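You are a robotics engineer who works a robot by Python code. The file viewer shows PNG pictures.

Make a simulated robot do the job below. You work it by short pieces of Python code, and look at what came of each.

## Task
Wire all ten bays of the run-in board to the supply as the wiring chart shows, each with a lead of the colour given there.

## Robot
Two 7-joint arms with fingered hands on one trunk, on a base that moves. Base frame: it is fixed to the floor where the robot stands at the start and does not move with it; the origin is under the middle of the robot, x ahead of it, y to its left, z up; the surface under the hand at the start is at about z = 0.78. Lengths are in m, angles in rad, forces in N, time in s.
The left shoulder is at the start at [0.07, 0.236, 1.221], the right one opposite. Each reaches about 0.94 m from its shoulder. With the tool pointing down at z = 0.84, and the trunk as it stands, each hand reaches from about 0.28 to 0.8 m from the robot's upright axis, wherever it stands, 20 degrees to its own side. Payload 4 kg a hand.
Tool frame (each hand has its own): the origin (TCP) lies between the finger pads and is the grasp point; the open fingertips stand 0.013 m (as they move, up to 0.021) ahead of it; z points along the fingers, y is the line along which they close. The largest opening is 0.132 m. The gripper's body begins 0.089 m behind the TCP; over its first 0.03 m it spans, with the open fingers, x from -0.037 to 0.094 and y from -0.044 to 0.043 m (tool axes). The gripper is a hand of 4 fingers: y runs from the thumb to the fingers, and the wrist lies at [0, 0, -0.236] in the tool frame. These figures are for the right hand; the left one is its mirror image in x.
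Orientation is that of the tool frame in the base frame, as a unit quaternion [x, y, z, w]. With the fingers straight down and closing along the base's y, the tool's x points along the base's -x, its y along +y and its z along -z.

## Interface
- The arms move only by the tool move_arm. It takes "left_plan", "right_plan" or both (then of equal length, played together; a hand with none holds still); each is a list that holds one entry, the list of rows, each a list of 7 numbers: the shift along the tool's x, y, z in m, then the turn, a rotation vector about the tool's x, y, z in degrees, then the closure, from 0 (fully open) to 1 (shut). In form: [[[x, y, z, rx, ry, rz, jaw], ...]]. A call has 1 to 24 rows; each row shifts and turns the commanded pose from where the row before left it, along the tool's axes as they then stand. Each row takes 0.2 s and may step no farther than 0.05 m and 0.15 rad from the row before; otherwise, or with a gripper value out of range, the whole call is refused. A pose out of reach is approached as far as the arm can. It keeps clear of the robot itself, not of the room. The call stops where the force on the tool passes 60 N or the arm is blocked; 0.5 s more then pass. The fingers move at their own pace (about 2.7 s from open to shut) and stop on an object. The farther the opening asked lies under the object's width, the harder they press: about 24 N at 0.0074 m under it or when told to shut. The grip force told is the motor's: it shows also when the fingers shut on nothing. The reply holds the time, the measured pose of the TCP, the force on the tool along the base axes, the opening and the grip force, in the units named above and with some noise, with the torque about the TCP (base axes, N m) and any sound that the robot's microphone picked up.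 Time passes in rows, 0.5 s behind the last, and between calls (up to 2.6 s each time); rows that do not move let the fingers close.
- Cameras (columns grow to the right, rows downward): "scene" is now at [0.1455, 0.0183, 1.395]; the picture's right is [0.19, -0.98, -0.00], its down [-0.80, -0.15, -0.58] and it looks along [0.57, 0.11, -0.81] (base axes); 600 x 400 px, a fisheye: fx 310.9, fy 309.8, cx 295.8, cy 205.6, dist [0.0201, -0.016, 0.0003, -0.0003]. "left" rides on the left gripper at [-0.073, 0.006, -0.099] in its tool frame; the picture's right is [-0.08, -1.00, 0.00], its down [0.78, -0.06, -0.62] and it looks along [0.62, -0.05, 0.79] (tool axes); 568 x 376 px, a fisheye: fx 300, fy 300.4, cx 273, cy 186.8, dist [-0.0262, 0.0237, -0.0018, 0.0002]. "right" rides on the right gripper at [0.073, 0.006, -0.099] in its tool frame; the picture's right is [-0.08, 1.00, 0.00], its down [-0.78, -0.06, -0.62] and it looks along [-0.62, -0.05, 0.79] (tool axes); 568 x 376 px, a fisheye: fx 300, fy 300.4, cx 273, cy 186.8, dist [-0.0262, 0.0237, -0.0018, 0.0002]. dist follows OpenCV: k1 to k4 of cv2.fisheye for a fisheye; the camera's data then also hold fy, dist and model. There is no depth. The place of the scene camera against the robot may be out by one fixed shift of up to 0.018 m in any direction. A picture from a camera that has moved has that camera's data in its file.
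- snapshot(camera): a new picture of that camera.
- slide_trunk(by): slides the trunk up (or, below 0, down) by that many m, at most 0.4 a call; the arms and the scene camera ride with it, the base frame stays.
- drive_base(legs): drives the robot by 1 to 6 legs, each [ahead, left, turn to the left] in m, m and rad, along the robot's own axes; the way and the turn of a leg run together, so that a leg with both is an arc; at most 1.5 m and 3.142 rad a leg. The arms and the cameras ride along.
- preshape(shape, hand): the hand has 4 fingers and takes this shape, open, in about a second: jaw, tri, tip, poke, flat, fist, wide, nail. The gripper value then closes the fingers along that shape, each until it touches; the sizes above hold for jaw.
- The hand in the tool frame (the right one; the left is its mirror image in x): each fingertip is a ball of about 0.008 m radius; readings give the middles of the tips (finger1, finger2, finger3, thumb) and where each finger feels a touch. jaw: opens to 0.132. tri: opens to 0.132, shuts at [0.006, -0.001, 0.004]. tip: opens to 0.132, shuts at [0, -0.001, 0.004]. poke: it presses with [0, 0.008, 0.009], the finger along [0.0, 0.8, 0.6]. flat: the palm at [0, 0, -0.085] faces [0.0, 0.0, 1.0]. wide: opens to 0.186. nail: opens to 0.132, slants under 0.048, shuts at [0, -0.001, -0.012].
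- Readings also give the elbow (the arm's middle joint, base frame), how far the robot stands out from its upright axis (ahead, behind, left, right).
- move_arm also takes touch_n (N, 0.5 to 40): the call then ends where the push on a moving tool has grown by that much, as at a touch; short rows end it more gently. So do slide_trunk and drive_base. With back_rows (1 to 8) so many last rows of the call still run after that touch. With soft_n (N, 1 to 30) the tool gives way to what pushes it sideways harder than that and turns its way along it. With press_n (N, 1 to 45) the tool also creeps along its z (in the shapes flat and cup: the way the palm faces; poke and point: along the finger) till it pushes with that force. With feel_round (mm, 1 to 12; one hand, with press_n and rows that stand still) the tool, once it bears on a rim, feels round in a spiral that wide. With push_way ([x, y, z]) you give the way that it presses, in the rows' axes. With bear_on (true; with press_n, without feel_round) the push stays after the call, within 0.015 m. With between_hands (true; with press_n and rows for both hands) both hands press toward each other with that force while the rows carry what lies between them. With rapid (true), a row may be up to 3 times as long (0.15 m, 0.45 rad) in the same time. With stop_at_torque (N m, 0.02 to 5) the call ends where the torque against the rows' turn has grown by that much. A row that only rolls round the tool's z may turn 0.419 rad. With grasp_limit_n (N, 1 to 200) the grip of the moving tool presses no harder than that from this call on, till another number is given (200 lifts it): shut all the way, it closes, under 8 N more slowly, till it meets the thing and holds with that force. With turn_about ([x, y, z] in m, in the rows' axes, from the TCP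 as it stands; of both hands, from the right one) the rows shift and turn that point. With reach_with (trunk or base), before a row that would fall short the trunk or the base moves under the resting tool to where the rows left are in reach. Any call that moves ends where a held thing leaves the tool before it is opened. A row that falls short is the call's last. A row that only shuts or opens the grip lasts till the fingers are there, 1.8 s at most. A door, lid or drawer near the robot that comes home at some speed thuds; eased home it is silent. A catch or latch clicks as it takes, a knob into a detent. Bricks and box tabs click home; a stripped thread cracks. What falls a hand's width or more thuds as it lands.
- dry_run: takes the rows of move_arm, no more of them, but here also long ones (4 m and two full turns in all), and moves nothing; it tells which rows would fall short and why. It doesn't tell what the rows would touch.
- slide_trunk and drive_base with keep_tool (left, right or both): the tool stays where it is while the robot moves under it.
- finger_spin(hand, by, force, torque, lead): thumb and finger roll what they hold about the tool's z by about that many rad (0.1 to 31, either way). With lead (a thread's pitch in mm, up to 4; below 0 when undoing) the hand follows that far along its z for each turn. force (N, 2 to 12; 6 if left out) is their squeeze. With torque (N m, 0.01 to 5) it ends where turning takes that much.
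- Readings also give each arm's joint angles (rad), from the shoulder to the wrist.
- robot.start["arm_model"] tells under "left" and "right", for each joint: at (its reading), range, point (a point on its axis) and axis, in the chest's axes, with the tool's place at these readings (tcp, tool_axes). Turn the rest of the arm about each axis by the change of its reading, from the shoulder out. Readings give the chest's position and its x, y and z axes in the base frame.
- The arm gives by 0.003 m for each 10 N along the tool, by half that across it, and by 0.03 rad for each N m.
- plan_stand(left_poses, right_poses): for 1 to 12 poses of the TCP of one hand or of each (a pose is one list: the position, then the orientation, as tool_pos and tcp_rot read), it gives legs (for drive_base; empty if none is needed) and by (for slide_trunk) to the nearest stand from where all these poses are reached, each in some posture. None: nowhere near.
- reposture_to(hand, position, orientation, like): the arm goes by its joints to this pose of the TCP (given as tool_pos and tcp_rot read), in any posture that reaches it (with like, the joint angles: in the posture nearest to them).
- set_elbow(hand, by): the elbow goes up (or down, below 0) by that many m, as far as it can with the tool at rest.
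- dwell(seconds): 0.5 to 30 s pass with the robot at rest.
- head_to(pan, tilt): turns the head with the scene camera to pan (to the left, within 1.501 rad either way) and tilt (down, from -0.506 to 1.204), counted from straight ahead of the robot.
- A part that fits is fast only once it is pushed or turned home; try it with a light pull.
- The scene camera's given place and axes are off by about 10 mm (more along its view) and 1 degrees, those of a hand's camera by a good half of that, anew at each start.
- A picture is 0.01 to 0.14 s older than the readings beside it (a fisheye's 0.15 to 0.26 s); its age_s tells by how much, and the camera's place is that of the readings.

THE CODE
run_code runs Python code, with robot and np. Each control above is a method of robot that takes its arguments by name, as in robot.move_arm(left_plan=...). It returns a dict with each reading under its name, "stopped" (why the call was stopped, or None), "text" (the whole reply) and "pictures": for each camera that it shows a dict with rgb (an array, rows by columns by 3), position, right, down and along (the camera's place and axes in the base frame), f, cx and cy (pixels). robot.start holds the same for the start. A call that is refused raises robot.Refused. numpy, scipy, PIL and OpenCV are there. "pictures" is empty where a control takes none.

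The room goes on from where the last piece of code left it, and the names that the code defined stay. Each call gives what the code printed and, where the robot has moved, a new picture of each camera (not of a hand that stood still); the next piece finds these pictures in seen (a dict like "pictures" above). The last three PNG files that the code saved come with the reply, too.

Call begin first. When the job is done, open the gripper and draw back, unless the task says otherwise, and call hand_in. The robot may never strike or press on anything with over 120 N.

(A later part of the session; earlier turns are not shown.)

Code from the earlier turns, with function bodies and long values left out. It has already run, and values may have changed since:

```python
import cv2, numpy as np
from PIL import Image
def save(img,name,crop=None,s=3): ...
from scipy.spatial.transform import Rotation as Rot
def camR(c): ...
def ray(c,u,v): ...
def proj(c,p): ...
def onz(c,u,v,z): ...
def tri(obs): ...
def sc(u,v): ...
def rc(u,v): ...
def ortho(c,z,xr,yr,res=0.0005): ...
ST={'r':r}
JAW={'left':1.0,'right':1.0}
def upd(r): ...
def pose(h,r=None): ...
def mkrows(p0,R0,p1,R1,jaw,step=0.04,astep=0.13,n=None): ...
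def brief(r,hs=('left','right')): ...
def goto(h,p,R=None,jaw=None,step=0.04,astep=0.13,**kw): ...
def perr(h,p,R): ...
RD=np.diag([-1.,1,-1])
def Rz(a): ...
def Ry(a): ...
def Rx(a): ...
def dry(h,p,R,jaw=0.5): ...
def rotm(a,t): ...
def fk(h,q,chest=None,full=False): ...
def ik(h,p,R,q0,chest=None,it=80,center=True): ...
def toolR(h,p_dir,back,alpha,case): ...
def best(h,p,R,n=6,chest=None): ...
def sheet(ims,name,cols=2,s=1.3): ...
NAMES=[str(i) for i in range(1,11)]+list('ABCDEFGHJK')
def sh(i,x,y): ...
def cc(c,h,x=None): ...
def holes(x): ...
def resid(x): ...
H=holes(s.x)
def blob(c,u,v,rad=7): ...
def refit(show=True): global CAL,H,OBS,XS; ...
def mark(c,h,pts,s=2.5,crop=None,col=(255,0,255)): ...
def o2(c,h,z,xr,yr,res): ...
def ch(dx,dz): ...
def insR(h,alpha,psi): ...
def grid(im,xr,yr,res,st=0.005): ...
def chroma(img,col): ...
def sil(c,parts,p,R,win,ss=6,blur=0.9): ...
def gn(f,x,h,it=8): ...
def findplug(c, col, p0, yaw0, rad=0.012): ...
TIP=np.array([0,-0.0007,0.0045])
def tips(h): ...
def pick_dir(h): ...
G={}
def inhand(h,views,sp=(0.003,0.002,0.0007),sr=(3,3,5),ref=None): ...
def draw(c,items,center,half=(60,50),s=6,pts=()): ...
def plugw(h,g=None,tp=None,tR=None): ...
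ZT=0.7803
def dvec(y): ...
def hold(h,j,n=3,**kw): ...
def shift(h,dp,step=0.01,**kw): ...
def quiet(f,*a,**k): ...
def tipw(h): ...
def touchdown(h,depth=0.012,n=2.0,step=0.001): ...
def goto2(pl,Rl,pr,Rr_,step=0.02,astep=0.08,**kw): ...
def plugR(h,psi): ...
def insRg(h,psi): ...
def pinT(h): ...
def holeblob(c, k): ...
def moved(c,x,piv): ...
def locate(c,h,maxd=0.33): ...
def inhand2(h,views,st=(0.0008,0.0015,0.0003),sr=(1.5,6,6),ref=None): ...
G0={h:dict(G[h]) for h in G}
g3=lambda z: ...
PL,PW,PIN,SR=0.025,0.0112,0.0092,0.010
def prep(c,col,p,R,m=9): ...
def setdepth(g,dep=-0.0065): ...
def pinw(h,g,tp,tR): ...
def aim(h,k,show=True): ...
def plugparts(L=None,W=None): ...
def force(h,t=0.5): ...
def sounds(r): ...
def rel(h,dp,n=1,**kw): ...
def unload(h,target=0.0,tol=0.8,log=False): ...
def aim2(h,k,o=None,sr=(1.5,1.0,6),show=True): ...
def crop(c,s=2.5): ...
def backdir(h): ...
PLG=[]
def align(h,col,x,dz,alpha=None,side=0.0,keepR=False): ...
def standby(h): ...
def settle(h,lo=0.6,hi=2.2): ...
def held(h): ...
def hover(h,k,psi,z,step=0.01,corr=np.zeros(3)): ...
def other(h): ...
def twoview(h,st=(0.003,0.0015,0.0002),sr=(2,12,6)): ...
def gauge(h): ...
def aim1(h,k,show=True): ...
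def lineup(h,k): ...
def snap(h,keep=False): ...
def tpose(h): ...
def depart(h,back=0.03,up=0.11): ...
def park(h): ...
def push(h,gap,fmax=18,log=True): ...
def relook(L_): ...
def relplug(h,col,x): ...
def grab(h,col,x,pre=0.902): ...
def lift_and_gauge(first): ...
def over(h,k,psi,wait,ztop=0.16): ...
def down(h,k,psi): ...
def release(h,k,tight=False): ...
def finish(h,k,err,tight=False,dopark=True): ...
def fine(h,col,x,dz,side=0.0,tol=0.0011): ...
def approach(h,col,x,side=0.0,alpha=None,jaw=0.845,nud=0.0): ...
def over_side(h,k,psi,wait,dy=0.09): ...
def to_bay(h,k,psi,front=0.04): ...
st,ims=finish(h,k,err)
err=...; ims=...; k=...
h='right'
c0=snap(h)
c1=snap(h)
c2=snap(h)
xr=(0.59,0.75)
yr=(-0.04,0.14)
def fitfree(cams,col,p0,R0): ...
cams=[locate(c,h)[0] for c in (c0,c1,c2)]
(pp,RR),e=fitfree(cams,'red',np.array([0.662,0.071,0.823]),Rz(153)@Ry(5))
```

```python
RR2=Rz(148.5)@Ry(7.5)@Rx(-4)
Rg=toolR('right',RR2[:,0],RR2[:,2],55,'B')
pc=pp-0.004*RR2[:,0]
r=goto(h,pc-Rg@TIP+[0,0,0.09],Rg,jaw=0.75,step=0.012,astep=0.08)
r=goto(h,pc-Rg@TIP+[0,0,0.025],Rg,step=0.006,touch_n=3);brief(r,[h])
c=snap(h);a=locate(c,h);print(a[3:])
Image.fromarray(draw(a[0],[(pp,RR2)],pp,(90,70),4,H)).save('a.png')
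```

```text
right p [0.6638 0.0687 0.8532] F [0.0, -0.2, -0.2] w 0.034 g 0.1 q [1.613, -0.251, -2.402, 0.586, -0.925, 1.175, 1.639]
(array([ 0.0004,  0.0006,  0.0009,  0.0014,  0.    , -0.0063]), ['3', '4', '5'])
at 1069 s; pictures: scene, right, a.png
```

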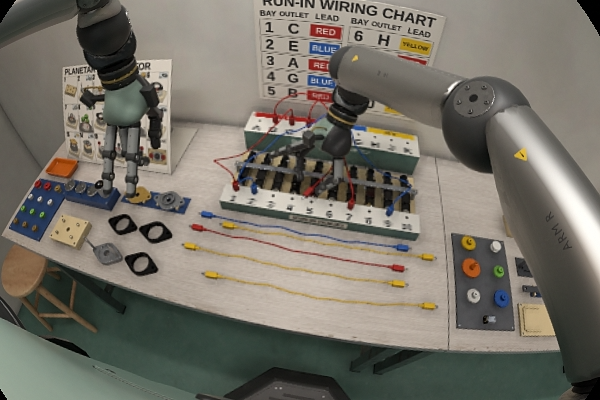

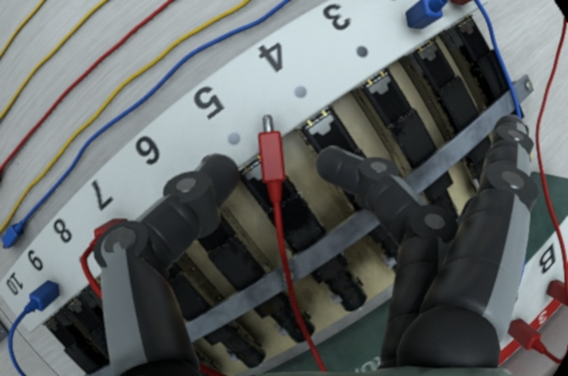

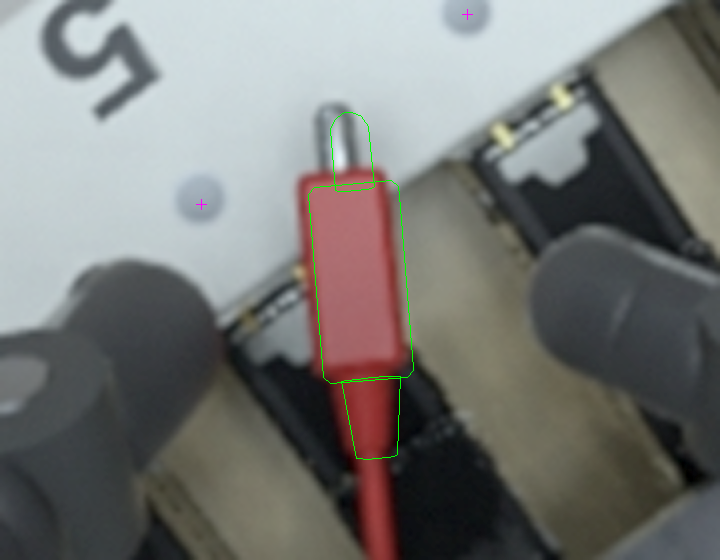

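```python
def fitxy(c,col,p0,R0):
    parts=plugparts()[:2];x=np.zeros(3)
    P_=lambda x:(p0+[x[0],x[1],0],Rz(x[2])@R0)
    for rep in range(3):
        win,t,w=prep(c,col,*P_(x));x,rs=gn(lambda x:((sil(c,parts,*P_(x),win)-t)*w).ravel(),x,[.0003,.0003,1.5])
    return P_(x)
hold(h,0.82,3)
for dz in (0.010,0.008):
    c=snap(h);pp,RR2=fitxy(cc(c,h),'red',pp,RR2)
    dp=pp-0.004*RR2[:,0]+RR2[:,2]*0.002+[0,0,dz]-(c['tp']+c['tR']@TIP);print(pp,dp);rel(h,dp,4)
r=touchdown(h,0.009,1.5);print(r['stopped'],r[h+'_wrist_force'],r.get(h+'_touch'))
c=snap(h);pp,RR2=fitxy(cc(c,h),'red',pp,RR2);print(RR2.T@(pp-c['tp']-c['tR']@TIP)*1000,ST['r'].get(h+'_touch'),ST['r'][h+'_mean force'])
Image.fromarray(draw(cc(c,h),[(pp,RR2)],pp,(90,70),4,H)).save('a.png')
```

```text
[0.6568 0.0707 0.8235] [ 0.0006 -0.0008 -0.0118]
[0.6562 0.0715 0.8235] [ 0.0001  0.0001 -0.0014]
stopped in row 9 (right hand): the force on the tool changed by as much as was asked; the commanded pose now lies on the row's line, as far along as the tool got [-0.2, -0.1, 0.4] [None, None, None, [-0.0056, -0.0239, 0.0135]]
[ 4.3071 -0.4671 -4.937 ] [None, None, None, [-0.006, -0.0236, 0.0145]] [0.32, 0.67, 1.08]
at 1085 s; pictures: scene, right, a.png
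```

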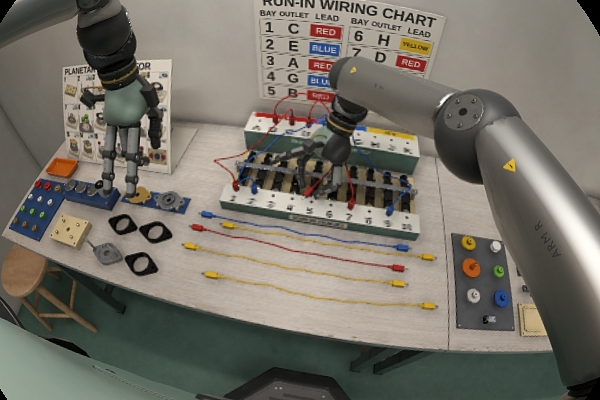

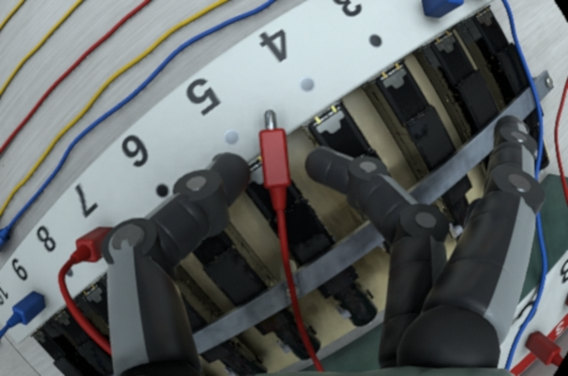

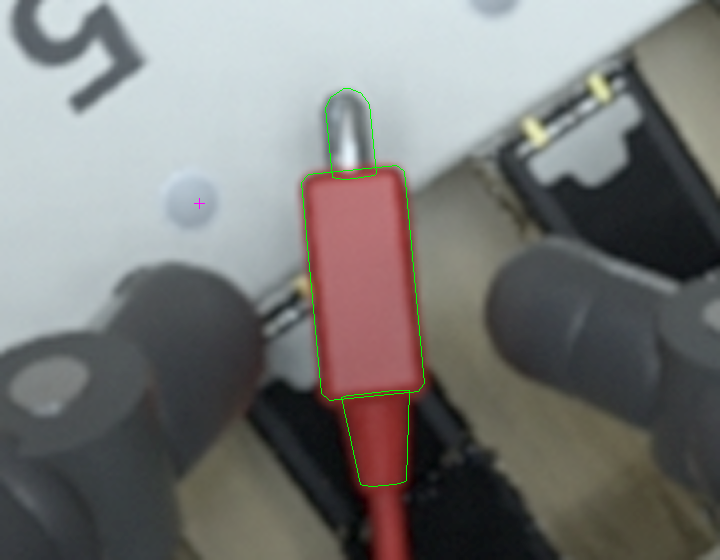

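```python
hold(h,0.89,3);F=force(h);print(F,ST['r'].get(h+'_touch'))
if F[2]<1.5:
    r=touchdown(h,0.004,1.2);print(r['stopped'],r[h+'_wrist_force'],r.get(h+'_touch'))
c=snap(h);pp,RR2=fitxy(cc(c,h),'red',pp,RR2);q=RR2.T@(pp-c['tp']-c['tR']@TIP);print(q*1000,ST['r'].get(h+'_touch'),ST['r'][h+'_mean force'])
ims=[draw(cc(c,h),[(pp,RR2)],pp,(70,70),3,H)]
r=hold(h,1.0,4,grasp_limit_n=6); print('closed w',r[h+'_width'],'g',r[h+'_finger_force'],'F',r[h+'_mean force'],r.get(h+'_touch'))
if held(h):
    r=shift(h,[0,0,0.02],step=0.004)
    def squeeze(h):
        for lim in (11,16,21):
            r=hold(h,1.0,3,grasp_limit_n=lim)
            if r[h+'_finger_force']>8.5: break
        print('squeeze',lim,'w',r[h+'_width'],'g',r[h+'_finger_force'],r.get(h+'_touch'))
    squeeze(h)
    g=dict(col='red',R=c['tR'].T@RR2);q[1]=0;q[2]-=0.0007;g['p']=TIP+g['R']@q;G0[h]=g
    c=snap(h);g2,dx,e=inhand2(h,[(cc(c,h),c['tp'],c['tR'])],st=(0.003,0.002,0.0001),sr=(3,0.5,6));G0[h]=g2;G[h]=g2;print('inhand',dx.round(1),round(e,2))
    ims.append(draw(cc(c,h),[plugw(h,None,c['tp'],c['tR'])],plugw(h)[0],(70,70),3))
sheet(ims,'a.png',2,1)
```

```text
[-0.22  0.27  0.18] None
stopped in row 1 (right hand): the held thing left the tool; the commanded pose is now the measured one [-0.5, 0.1, 0.6] None
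[ 4.98    1.3824 -4.519 ] None [0.38, -0.03, -0.02]
closed w 0.0081 g 6.1 F [0.19, 0.05, -0.02] [None, [-0.0002, 0.0049, 0.0051], [-0.0259, 0.0798, 0.0092], [0.0004, -0.0069, 0.0038]]
squeeze 11 w 0.0082 g 10.9 [None, [0.0005, 0.0046, 0.0041], None, [-0.0002, -0.0072, 0.0029]]
inhand [-0.  -0.1  0.  -3.9  0.1  0.6] 0.13
at 1098 s; pictures: scene, right, a.png
```

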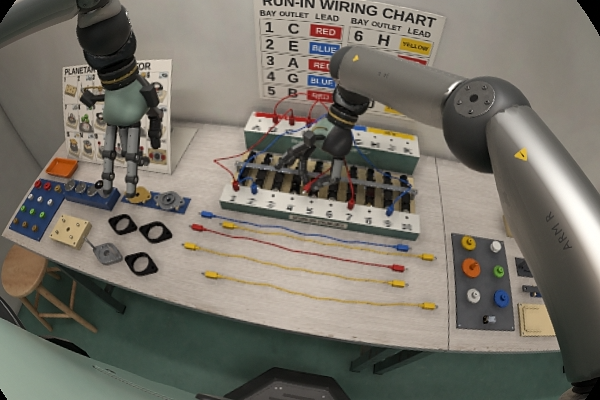

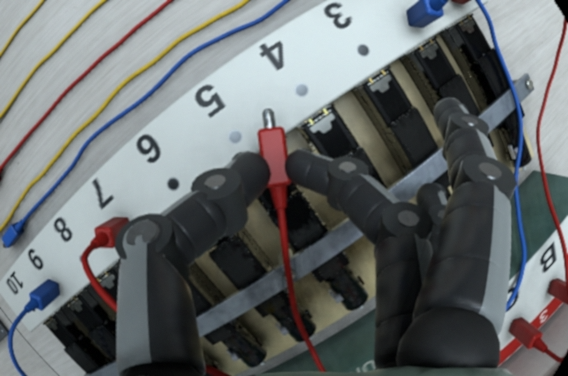

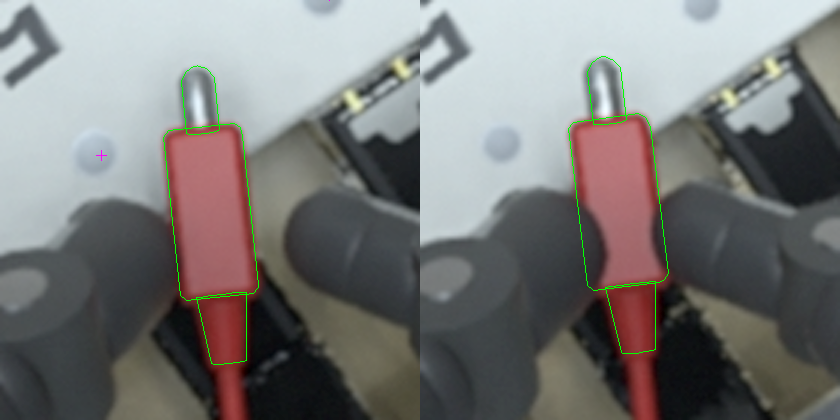

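```python
r=goto(h,[0.61,0.06,0.94],pose(h)[1],step=0.012,touch_n=3)
Ri=insRg(h,50);print(dry(h,[0.60,0.03,0.97],Ri)['text'].split('\n')[0])
r=goto(h,[0.60,0.03,0.97],Ri,step=0.012,astep=0.07);print(held(h),r.get(h+'_touch'));brief(r,[h])
r=goto('left',[0.585,0.20,1.02],insR('left',50,70),step=0.02,astep=0.1,jaw=0.5);brief(r,['left'])
g,im=twoview(h);Image.fromarray(im).save('a.png')
```

```text
every row is in reach
True [None, [0.0001, 0.0053, 0.0036], None, [0.0002, -0.007, 0.0033]]
right p [0.6003 0.0299 0.9699] F [0.1, 0.1, -0.3] w 0.0081 g 11.2 q [1.834, 0.656, -2.129, 2.238, -0.257, -0.585, 0.421]
left p [0.5847 0.1996 1.0199] F [0.4, 0.0, 0.4] w 0.0654 g 0.0 q [2.056, 1.325, -2.105, 2.089, -0.632, 0.407, -0.274]
right twoview [ 0.3 -0.3  0.   2.8  0.1  0.3  0.8  1.7] fit 0.19
at 1115 s; pictures: scene, right, left, a.png
```

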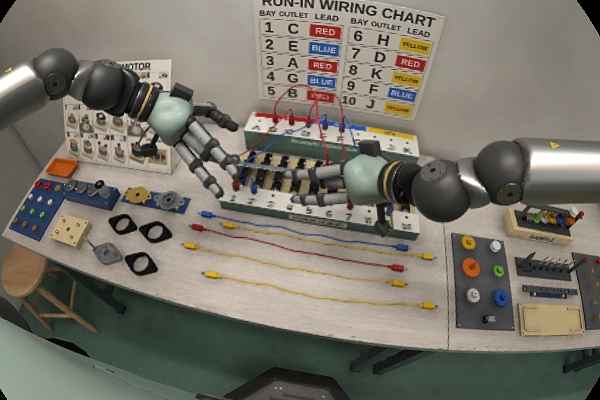

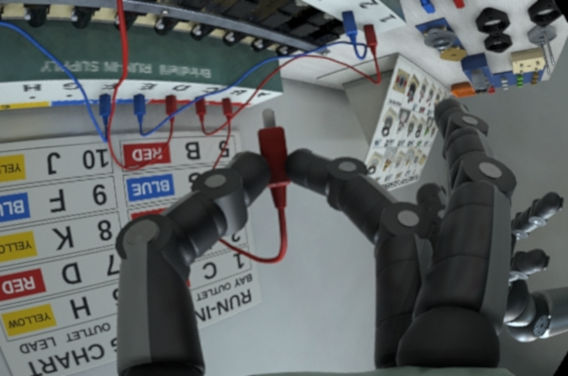

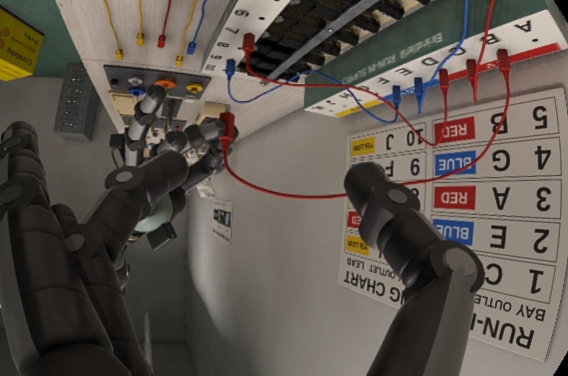

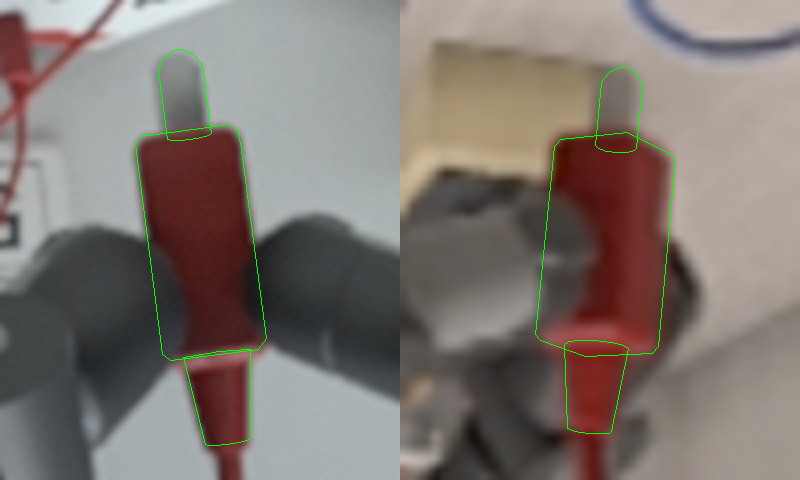

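```python
G0[h]=g;G[h]=dict(g)
def lineup(h,k):
    ims=[];err,im=aim1(h,k);ims.append(im)
    for i in range(4):
        if not held(h): print('LOST');return None,ims
        zt=0.005 if i==0 else 0.0035
        rel(h,[-err[0],-err[1],zt-err[2]],2);err,im=aim1(h,k)
        if np.hypot(err[0],err[1])<0.0011 and err[2]<0.0062: break
    ims.append(im);return (err if held(h) else None),ims
def push(h,gap,fmax=19,log=True):
    z0=tpose(h)[0][2];L=[];ims=[];F0=force(h);st='?';kw={}
    if gap>0.0015: rel(h,[0,0,-(gap-0.0005)],2)
    for i in range(26):
        r=rel(h,[0,0,-0.0018],1,**kw);F=force(h)-F0;d=(z0-tpose(h)[0][2]-gap)*1000;L.append('%.1f/%.1f'%(d,F[2]))
        if F[2]>3.8 and not ims: ims.append(crop(snap(h,False)))
        if F[2]>4.5 and d<1.0 or F[2]>7.5 and d<2.2: st='miss';break
        if F[2]>6: kw=dict(grasp_limit_n=18)
        if not held(h): st='lost';break
        if np.hypot(F[0],F[1])>9: st='side';break
        if F[2]>14 and d>8.5: st='seated';break
        if F[2]>fmax: st='stuck';break
        if d>14: st='overrun';break
    ims.append(crop(snap(h,False)))
    if log: print(st,' '.join(L),'F',F.round(1),'w',ST['r'][h+'_width'],'g',ST['r'][h+'_finger_force'],ST['r'].get(h+'_touch'))
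    return st,[cv2.resize(i,(360,360)) for i in ims]
park('left')
k=4;Ri=insRg(h,50);off=np.array([-0.04,0,0])
r=goto(h,H[k]+off+[0,0,0.065]-Ri@pinT(h),Ri,step=0.006,touch_n=3)
if not r['stopped']: r=goto(h,H[k]+[0,0,0.04]-Ri@pinT(h),Ri,step=0.006,touch_n=3)
if not r['stopped']: r=down(h,k,50)
if not r['stopped']:
    err,ims=lineup(h,k)
    if err is not None:
        st,i2=finish(h,k,err,True);ims+=i2
    sheet(ims,'a.png',5,0.9)
```

```text
down [-0.7, -0.3, 0.2] [None, [0.0005, 0.0042, 0.0037], None, [0.0001, -0.0069, 0.0028]] True
pin-hole [ 1.3 -1.  14.7] axis [-0.01  0.01 -1.  ] dx [-0.1 -0.   0.   0.  -0.  -0.3] fit 0.17 corr [ 1.  -1.7 -0.6] 3,4,5,6 F [-0.35, 0.0, 0.14]
pin-hole [-0.7 -0.7  5.8] axis [-0.01  0.01 -1.  ] dx [-0.2  0.   0.   0.   0.  -0.3] fit 0.16 corr [ 0.9 -1.5 -0.7] 5 F [-0.17, -0.22, -0.13]
seated 0.0/0.1 1.9/1.9 3.1/3.4 5.2/4.5 5.2/5.9 5.9/7.9 7.1/9.1 10.1/8.6 11.4/9.4 11.7/11.0 11.8/14.6 F [-1.8 -0.6 14.6] w 0.0097 g 17.5 [None, [0.0, 0.0065, 0.0042], None, [0.0001, -0.0059, 0.0025]]
pull test F [ 1.4  2.1 -2.5] rise mm 1.0
depart None [-0.2, -0.4, -0.4] None
at 1171 s; pictures: scene, right, left, a.png
```

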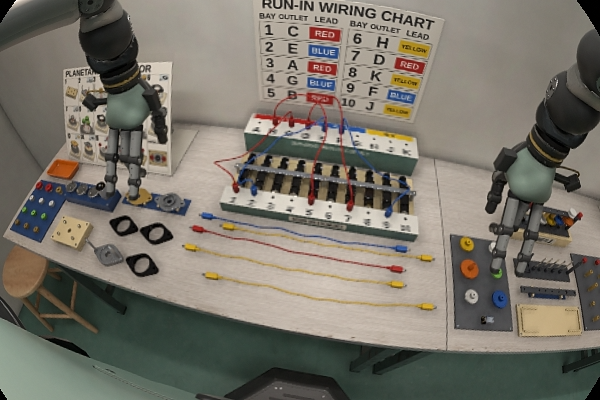

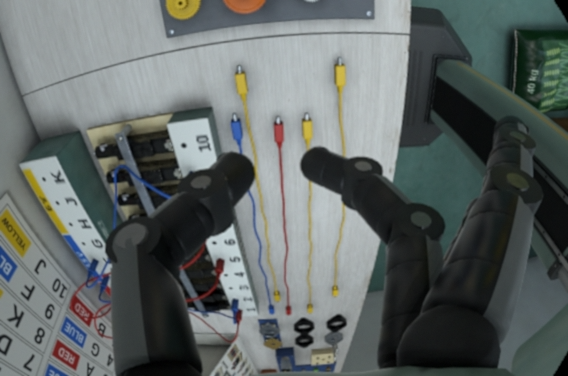

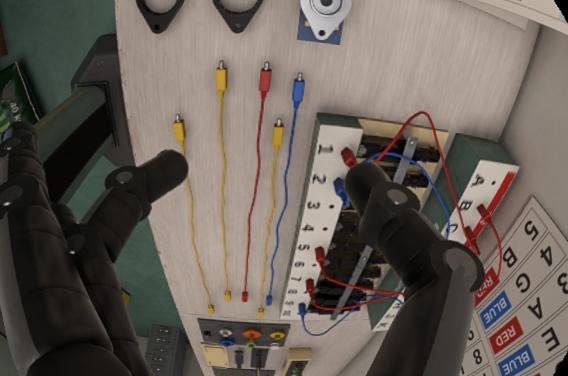

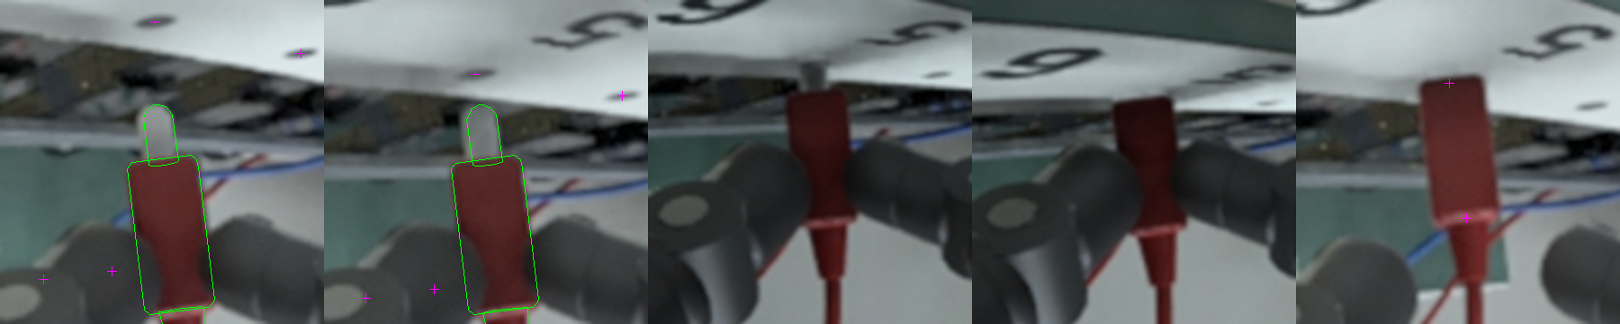

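```python
def squeeze(h):
    for lim in (9,13,17,21):
        r=hold(h,1.0,3,grasp_limit_n=lim)
        if r[h+'_finger_force']>7.5: break
    print('squeeze',lim,'w',r[h+'_width'],'g',r[h+'_finger_force'],r.get(h+'_touch'))
def grab(h,col,x,pre=0.902):
    r=hold(h,pre,3); F=settle(h,1.0,3.0)
    x,e,g,c=relplug(h,col,x); im0=crop(c,3)
    print('2nd',F,ST['r'].get(h+'_touch'),'pinch z',round((c['tp']+c['tR']@TIP)[2],4))
    print('plug rel. to pinch mm',(g['R'].T@(g['p']-TIP)*1000).round(1),'fit',round(e,2))
    r=hold(h,1.0,4,grasp_limit_n=6); print('closed w',r[h+'_width'],'g',r[h+'_finger_force'],'F',r[h+'_mean force'],r.get(h+'_touch'))
    r=shift(h,[0,0,0.018],step=0.004)
    squeeze(h)
    q=g['R'].T@(g['p']-TIP);q[1]=0;q[2]=-0.0065;g['p']=TIP+g['R']@q;G0[h]=g
    c=snap(h);g2,dx,e=inhand2(h,[(cc(c,h),c['tp'],c['tR'])],st=(0.003,0.002,0.0001),sr=(1,0.5,6));G0[h]=g2;G[h]=g2;print('inhand',dx.round(1),round(e,2))
    return np.hstack([im0,draw(cc(c,h),[plugw(h,None,c['tp'],c['tR'])],plugw(h)[0],(70,70),3)])
L_=PLG[6];relook(L_)
h='right';x=approach(h,'red',L_[h],side=0.0,alpha=53,jaw=0.868)
c=snap(h);save(c['rgb'],'c.png',(0,60,568,280),2)
im=grab(h,'red',x);ims=[im]
if held('right'):
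    standby('right')
    h='left';x=approach(h,'red',L_[h],alpha=53,jaw=0.868)
    c=snap(h);save(c['rgb'],'b.png',(0,60,568,280),2)
    ims.append(grab(h,'red',x))
sheet(ims,'a.png',2,0.8)
print(held('left'),held('right'))
```

```text
left [ 0.5365  0.302  88.1401] 0.12
right [  0.5228  -0.1453 -91.8646] 0.14
touch True [0.4, 0.5, 0.2] None tips z [0.8196 0.7929 0.7898 0.7939]
2nd [-0.73  0.15  1.63] [None, [-0.0006, 0.0055, 0.005], None, [-0.0006, -0.0059, 0.0048]] pinch z 0.7918
plug rel. to pinch mm [ 3.5 -0.9 -5.9] fit 0.07
closed w 0.0087 g 4.5 F [-0.06, -0.02, 0.08] [None, [0.0002, 0.0051, 0.0054], [-0.027, 0.0926, -0.0001], [-0.0013, -0.0061, 0.0052]]
squeeze 9 w 0.009 g 9.4 [None, [0.0002, 0.0047, 0.0048], None, [-0.001, -0.0069, 0.0051]]
inhand [-0.3 -0.6  0.  -2.6 -0.1  0.2] 0.1
touch True [0.3, -0.4, 1.8] [None, None, None, [0.0056, -0.0198, 0.0147]] tips z [0.817  0.7906 0.7898 0.7913]
2nd [-0.35 -0.43  1.62] [None, None, None, [0.0065, -0.0195, 0.0152]] pinch z 0.7924
plug rel. to pinch mm [ 3.9  0.5 -6.5] fit 0.08
closed w 0.007 g 5.7 F [0.13, -0.28, 2.65] [None, [-0.0004, 0.0061, 0.0057], [0.0281, 0.0916, 0.0001], [-0.001, -0.0055, 0.0049]]
squeeze 17 w 0.0071 g 7.7 [None, [0.0001, 0.0064, 0.0054], None, [0.0004, -0.0069, 0.0037]]
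inhand [-0.2  0.5  0.1 -0.4 -0.2 -0.4] 0.11
True True
at 1249 s; pictures: scene, right, left, c.png, b.png, a.png
```

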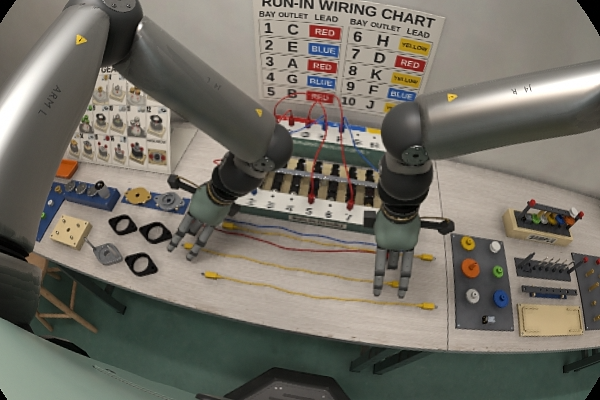

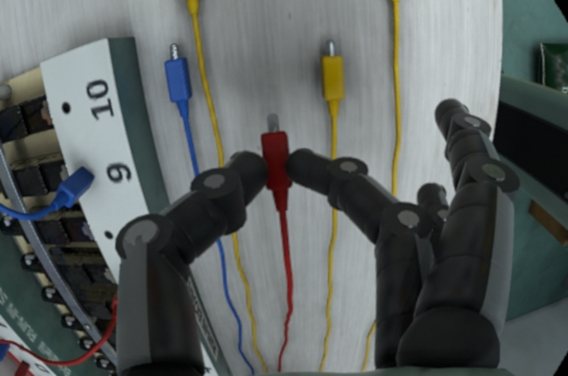

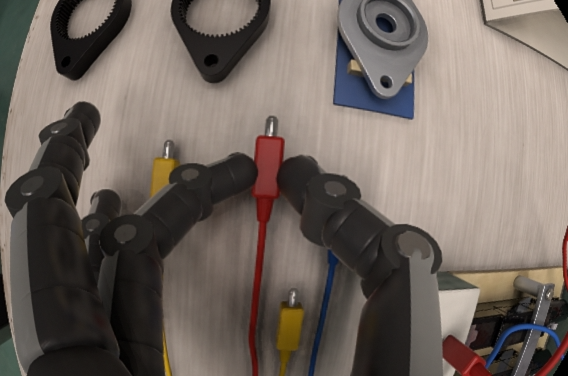

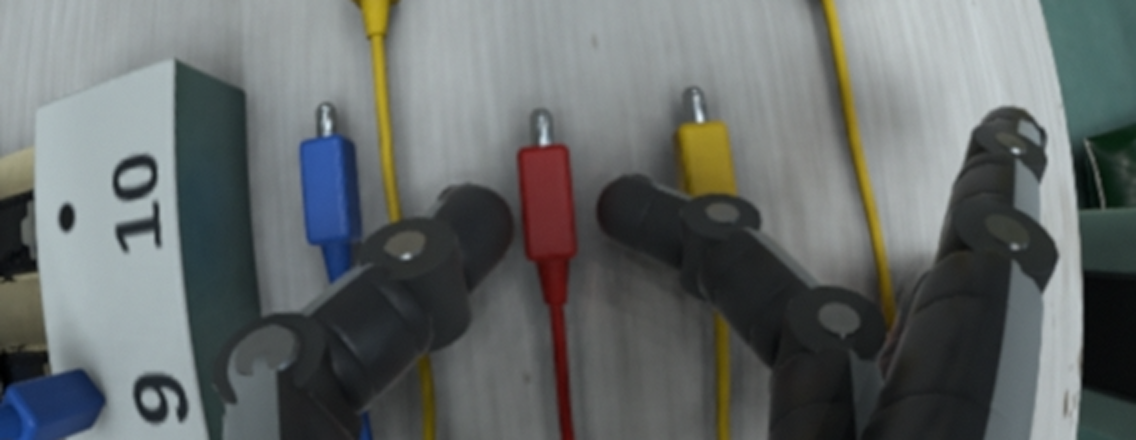

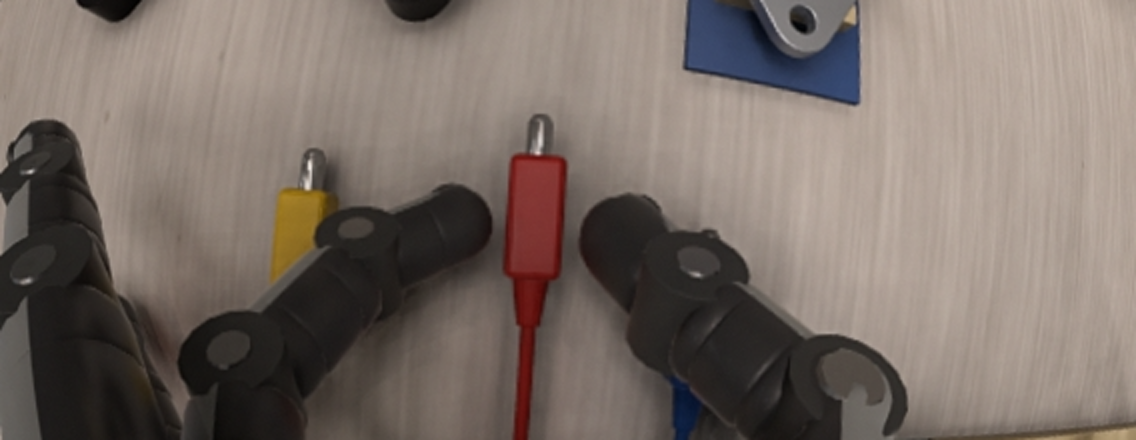

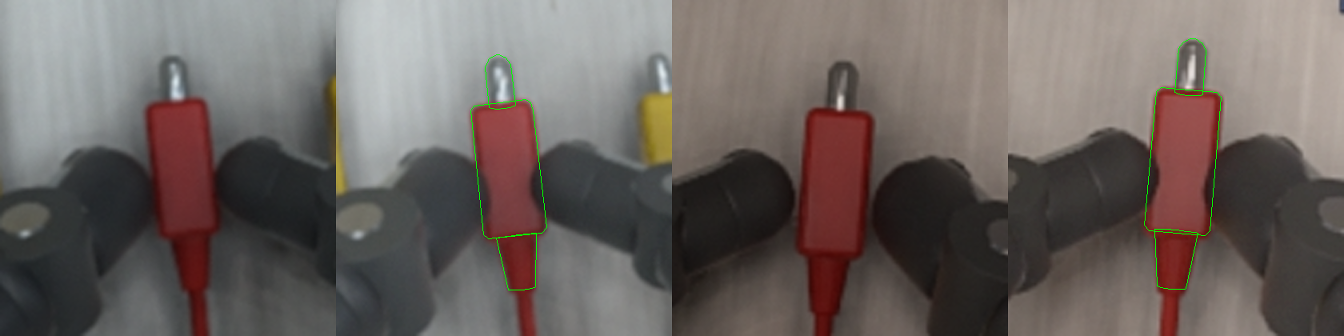

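```python
def edge(h,n=6):
    A=[]
    for i in range(n):
        r=upd(robot.dwell(seconds=0.5));t=r.get(h+'_touch')
        if not t or t[1] is None or t[3] is None: continue
        f=np.array(r[h+'_fingertips']);dn=-G[h]['R'][:,2];A.append([(np.array(t[1])-f[1])@dn,(np.array(t[3])-f[3])@dn,np.array(t[1])@dn,np.array(t[3])@dn])
    return (np.mean(A,0)*1000).round(1)
print('left',edge('left'),'right',edge('right'))
standby('left')
h='right';x=L_['right'].copy();x[0]-=0.004
R=toolR(h,dvec(x[2]),[0,0,1],53,'B');R=Rz(x[2])@G[h]['R'].T;U,_,Vt=np.linalg.svd(R);R=U@Vt
goto(h,np.r_[x[:2],ZT+0.03]-R@G[h]['p'],R,step=0.01,astep=0.1)
goto(h,np.r_[x[:2],ZT+PW/2+0.004]-R@G[h]['p'],R,step=0.005)
r=touchdown(h,0.008,1.5);print(r['stopped'])
hold(h,0.85,3)
x,e,g,c=relplug(h,'red',x);print(x,e,(g['R'].T@(g['p']-TIP)*1000).round(1))
F=settle(h,1.0,3.0);print(F,ST['r'].get(h+'_touch'))
im=grab(h,'red',x,pre=0.88);Image.fromarray(im).save('a.png');print('right',edge('right'))
```

```text
left [ 0.5 -0.1  3.9  3.3] right [0.1 2.  4.  4.1]
stopped in row 3 (right hand): the force on the tool changed by as much as was asked; the commanded pose now lies on the row's line, as far along as the tool got
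[  0.517   -0.1496 -91.259 ] 0.06463702023029327 [  6.   -1.9 -16.9]
[-0.03 -0.08  0.06] None
2nd [0.37 0.5  0.9 ] [None, None, [-0.0268, 0.0989, -0.0037], None] pinch z 0.7932
plug rel. to pinch mm [ 7.9 -1.1 -7.3] fit 0.07
closed w 0.0086 g 5.5 F [-0.54, 0.24, 2.6] [None, [0.0001, 0.0047, 0.0052], [-0.0265, 0.0968, -0.0025], [-0.0005, -0.0072, 0.0045]]
squeeze 17 w 0.0082 g 7.8 [None, [0.0001, 0.0047, 0.0047], None, [-0.0009, -0.0072, 0.0049]]
inhand [-0.5 -0.6  0.  -2.2 -0.  -0.1] 0.06
right [-0.3  2.2  4.2  4.1]
at 1294 s; pictures: scene, right, left, a.png
```

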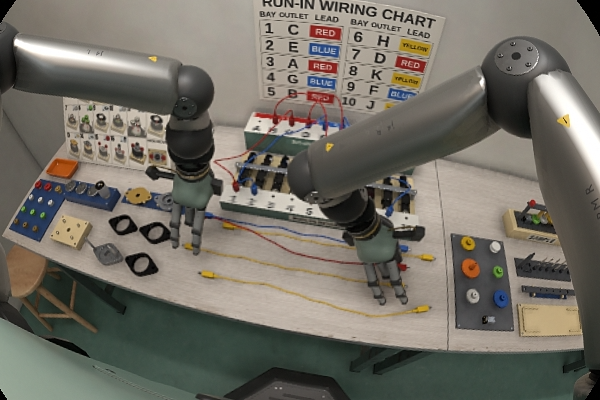

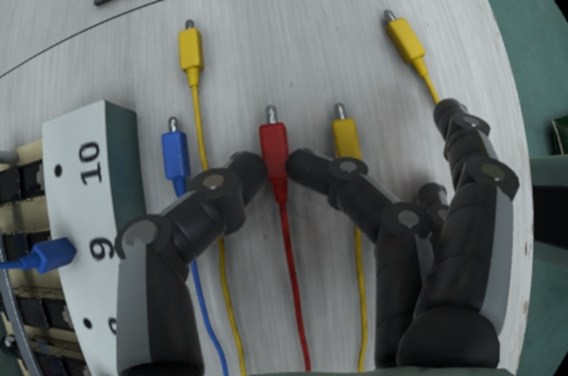

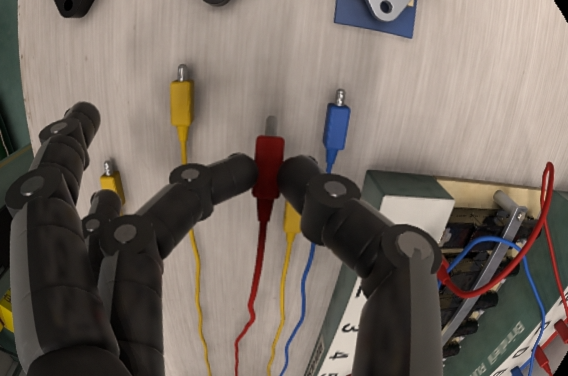

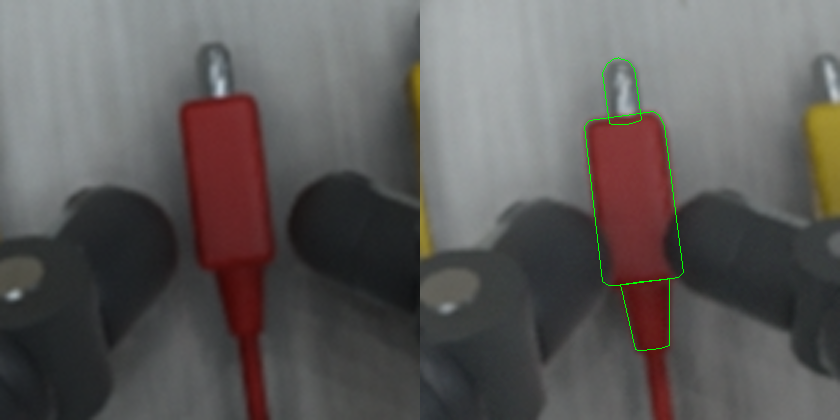

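```python
def laydown(h,xy,yaw):
    d=dvec(yaw);R=toolR(h,d,[0,0,1],66,'B');R=R@Rx(0)
    ax=np.cross(R[:,1],[0,0,1]);R=Rot.from_rotvec(np.radians(4)*ax/np.linalg.norm(ax)).as_matrix()@R
    goto(h,np.r_[xy,ZT+0.035]-R@G[h]['p'],R,step=0.01,astep=0.1)
    goto(h,np.r_[xy,ZT+0.016]-R@G[h]['p'],R,step=0.005)
    r=touchdown(h,0.012,1.2);print('laydown',bool(r['stopped']),r.get(h+'_touch'),plugw(h)[0])
    hold(h,0.84,3);shift(h,[0,0,0.03],step=0.008)
    return np.r_[xy,yaw]
def ontable(h):
    t=ST['r'].get(h+'_touch');return bool(t) and t[3] is not None and t[3][2]>0.011
def settle(h,lo=1.5,hi=3.5):
    for i in range(9):
        F=force(h);t=ST['r'].get(h+'_touch')
        if F[2]>hi: rel(h,[0,0,(F[2]-2.4)*0.0004])
        elif F[2]<lo or not ontable(h) and F[2]<2.8: rel(h,[0,0,-0.0008])
        else: break
    return F
def grab(h,col,x,pre=None):
    pre=pre or (0.882 if h=='right' else 0.898)
    if pre-JAW[h]>0.024: r=hold(h,pre,3)
    F=settle(h)
    x,e,g,c=relplug(h,col,x); im0=crop(c,3)
    print('2nd',F,ontable(h),ST['r'].get(h+'_touch'),'pinch z',round((c['tp']+c['tR']@TIP)[2],4))
    print('plug rel. to pinch mm',(g['R'].T@(g['p']-TIP)*1000).round(1),'fit',round(e,2))
    r=hold(h,1.0,4,grasp_limit_n=6); print('closed w',r[h+'_width'],'g',r[h+'_finger_force'],'F',r[h+'_mean force'],r.get(h+'_touch'))
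    r=shift(h,[0,0,0.018],step=0.004)
    squeeze(h)
    q=g['R'].T@(g['p']-TIP);q[1]=0;q[2]=-0.0065;g['p']=TIP+g['R']@q;G0[h]=g
    c=snap(h);g2,dx,e=inhand2(h,[(cc(c,h),c['tp'],c['tR'])],st=(0.003,0.002,0.0001),sr=(0.3,0.5,6));G0[h]=g2;G[h]=g2;print('inhand',dx.round(1),round(e,2),'edge',edge(h,5))
    return np.hstack([im0,draw(cc(c,h),[plugw(h,None,c['tp'],c['tR'])],plugw(h)[0],(70,70),3)])
x=laydown(h,[0.522,-0.146],-91)
x,e,g,c=relplug(h,'red',x);print(x,e)
x=approach(h,'red',x,alpha=55,jaw=0.85)
im=grab(h,'red',x);Image.fromarray(im).save('a.png');print(held('left'),held('right'))
```

```text
laydown True [None, [0.0003, 0.0049, 0.0047], None, [-0.0005, -0.007, 0.0051]] [ 0.5222 -0.1457  0.7874]
[  0.521   -0.1479 -88.8562] 0.05148869752883911
touch True [0.2, 0.5, 0.2] None tips z [0.8144 0.7914 0.7908 0.7923]
2nd [-0.81 -0.81  2.79] True [None, None, None, [-0.0053, -0.0199, 0.0148]] pinch z 0.793
plug rel. to pinch mm [ 4.4 -1.6 -7.1] fit 0.08
closed w 0.0076 g 6.1 F [0.53, 0.22, 3.37] [None, [0.0001, 0.0066, 0.005], [-0.0274, 0.0906, 0.0007], [-0.0004, -0.007, 0.0045]]
squeeze 21 w 0.0068 g 9.2 [None, [0.0002, 0.0062, 0.0046], None, [0.0002, -0.0061, 0.0042]]
inhand [-0.4 -1.   0.  -0.  -0.1  0.4] 0.09 edge [-0.3  0.4  4.2  3.4]
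True True
at 1345 s; pictures: scene, right, a.png
```

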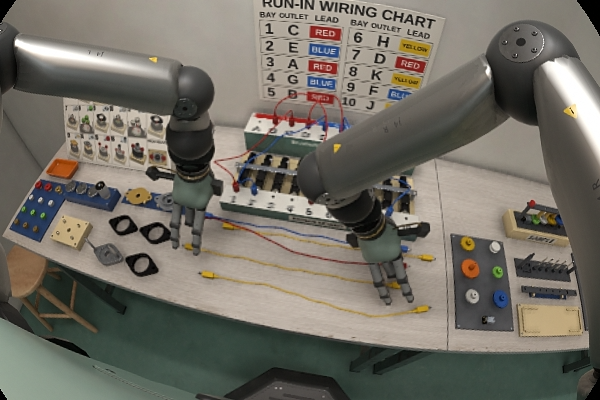

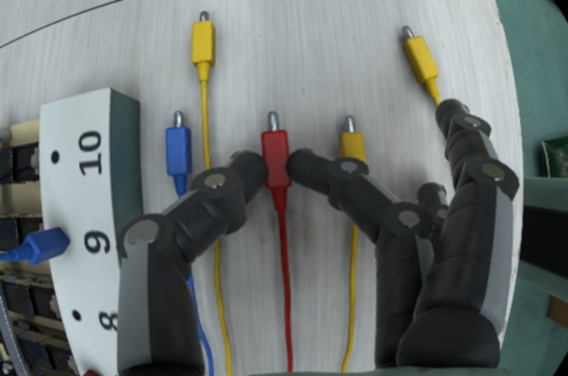

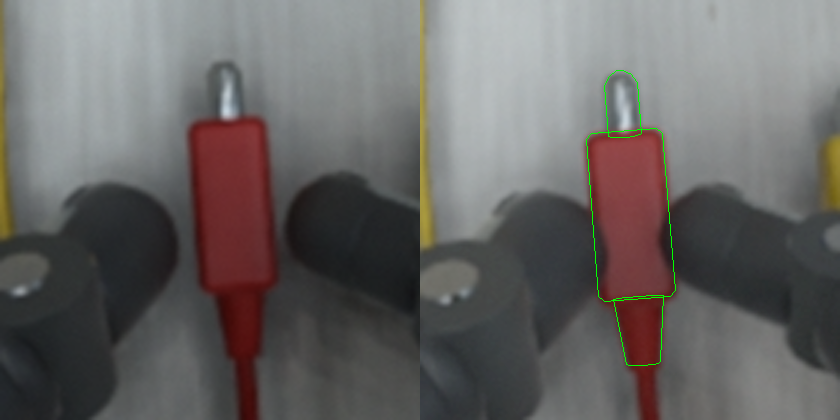

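```python
def lift_and_gauge(first):
    goto2([0.49,0.24,1.0],None,[0.49,-0.13,1.0],None)
    goto2([0.60,0.22,1.09],insRg('left',55),[0.60,-0.12,1.09],insRg('right',55))
    if not(held('left') and held('right')): print('LOST');return None
    ims=[]
    for h in (other(first),first):
        s=1 if h=='left' else -1;o=other(h);y0=0.04
        P_={h:[0.70,y0+s*0.08,1.095],o:[0.66,y0-s*0.085,1.15]};R_={h:insRg(h,45),o:insRg(o,66)}
        goto2(P_['left'],R_['left'],P_['right'],R_['right'])
        g,im=twoview(h);G0[h]=g;G[h]=dict(g);ims.append(cv2.resize(im,None,fx=.75,fy=.75,interpolation=cv2.INTER_AREA))
    return np.hstack(ims)
standby('right');im=lift_and_gauge('left');Image.fromarray(im).save('b.png')
s1=snap('scene');cr=cc(snap('right'),'right')
print('poster foot',onz(s1,172,174,0.78),onz(s1,198,125,0.78))
d=ray(s1,171,61)
for z in (0.95,1.0,1.05): print(onz(s1,171,61,z))
```

```text
right twoview [ 0.1 -0.3  0.   1.8 -0.1  1.  -0.3 -0.4] fit 0.18
left twoview [-0.3  0.1  0.1  0.3  0.3  0.4  3.   0.5] fit 0.17
poster foot [0.6964 0.4652 0.78  ] [0.911  0.4739 0.78  ]
[1.0354 0.595  0.95  ]
[0.9442 0.5307 1.    ]
[0.8529 0.4663 1.05  ]
at 1368 s; pictures: scene, right, left, b.png
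```

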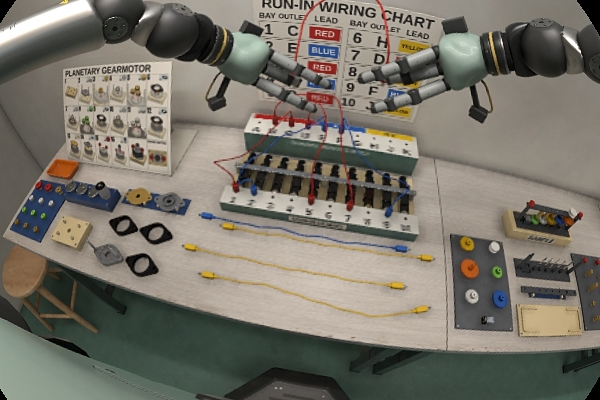

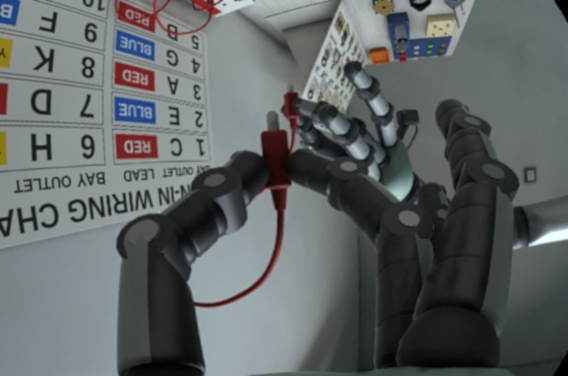

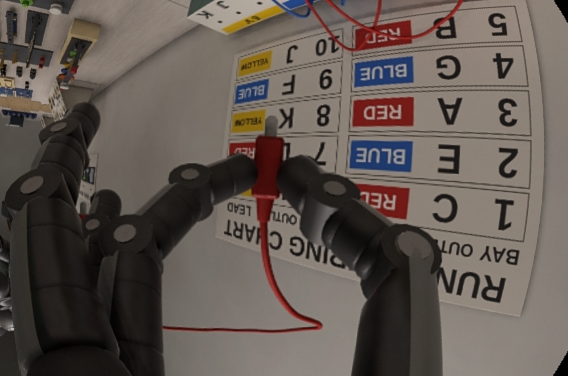

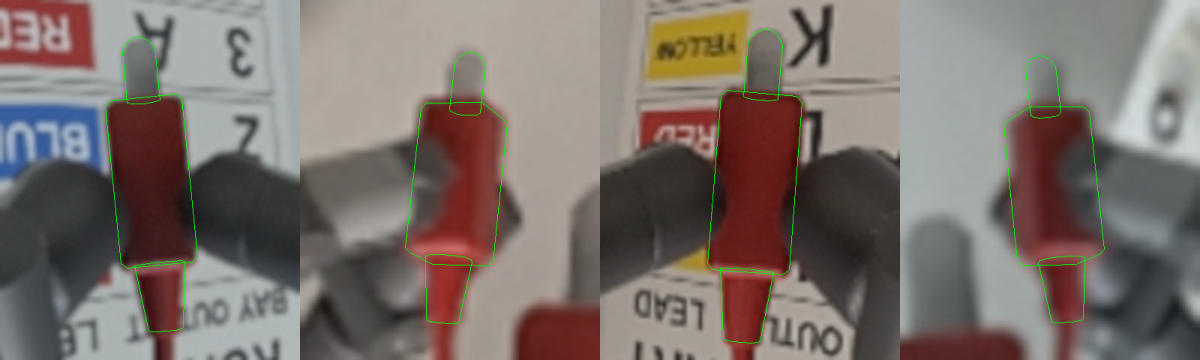

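```python
h='left';k=NAMES.index('A')
r=over(h,k,38,[0.67,0.06,1.09])
if not r['stopped']:
    err,ims=lineup(h,k)
    if err is not None:
        c=snap(h);save(c['rgb'],'b.png',None,1.5)
        st,i2=finish(h,k,err);ims+=i2
    sheet(ims,'a.png',5,0.9)
print(held('right'),edge('right',4))
```

```text
down [0.3, 0.6, 0.1] [None, [0.0003, 0.0059, 0.0051], None, [-0.0006, -0.0064, 0.0038]] True
pin-hole [ 1.9  2.6 15.5] axis [ 0.    0.01 -1.  ] dx [-0.2 -0.1  0.   0.  -0.  -0.7] fit 0.11 corr [0. 0. 0.]  F [-0.12, 0.11, 0.13]
pin-hole [-1.9 -1.4  3. ] axis [ 0.    0.01 -1.  ] dx [-0.4 -0.   0.   0.  -0.  -0.7] fit 0.1 corr [-0.4 -0.4 -0.5] A F [0.15, -0.06, 0.36]
pin-hole [0.5 0.3 3.3] axis [ 0.    0.01 -1.  ] dx [-0.5 -0.   0.   0.  -0.  -0.8] fit 0.11 corr [-0.8 -0.7 -0.8] A F [0.23, -0.12, 0.13]
seated 2.1/-0.7 2.5/1.0 3.3/2.6 2.7/3.7 4.6/4.9 5.4/7.5 5.7/7.7 6.0/9.8 8.5/11.8 9.4/9.2 10.3/11.7 10.4/13.1 11.1/15.5 F [-3.   1.2 15.5] w 0.0083 g 18.5 [None, [0.0003, 0.0072, 0.0039], None, [-0.0004, -0.0052, 0.0032]]
pull test F [ 0.   0.6 -1.9] rise mm 2.1
depart None [0.2, 0.5, -0.1] None
True [-1.   1.2  3.2  3.4]
at 1439 s; pictures: scene, right, left, b.png, a.png
```

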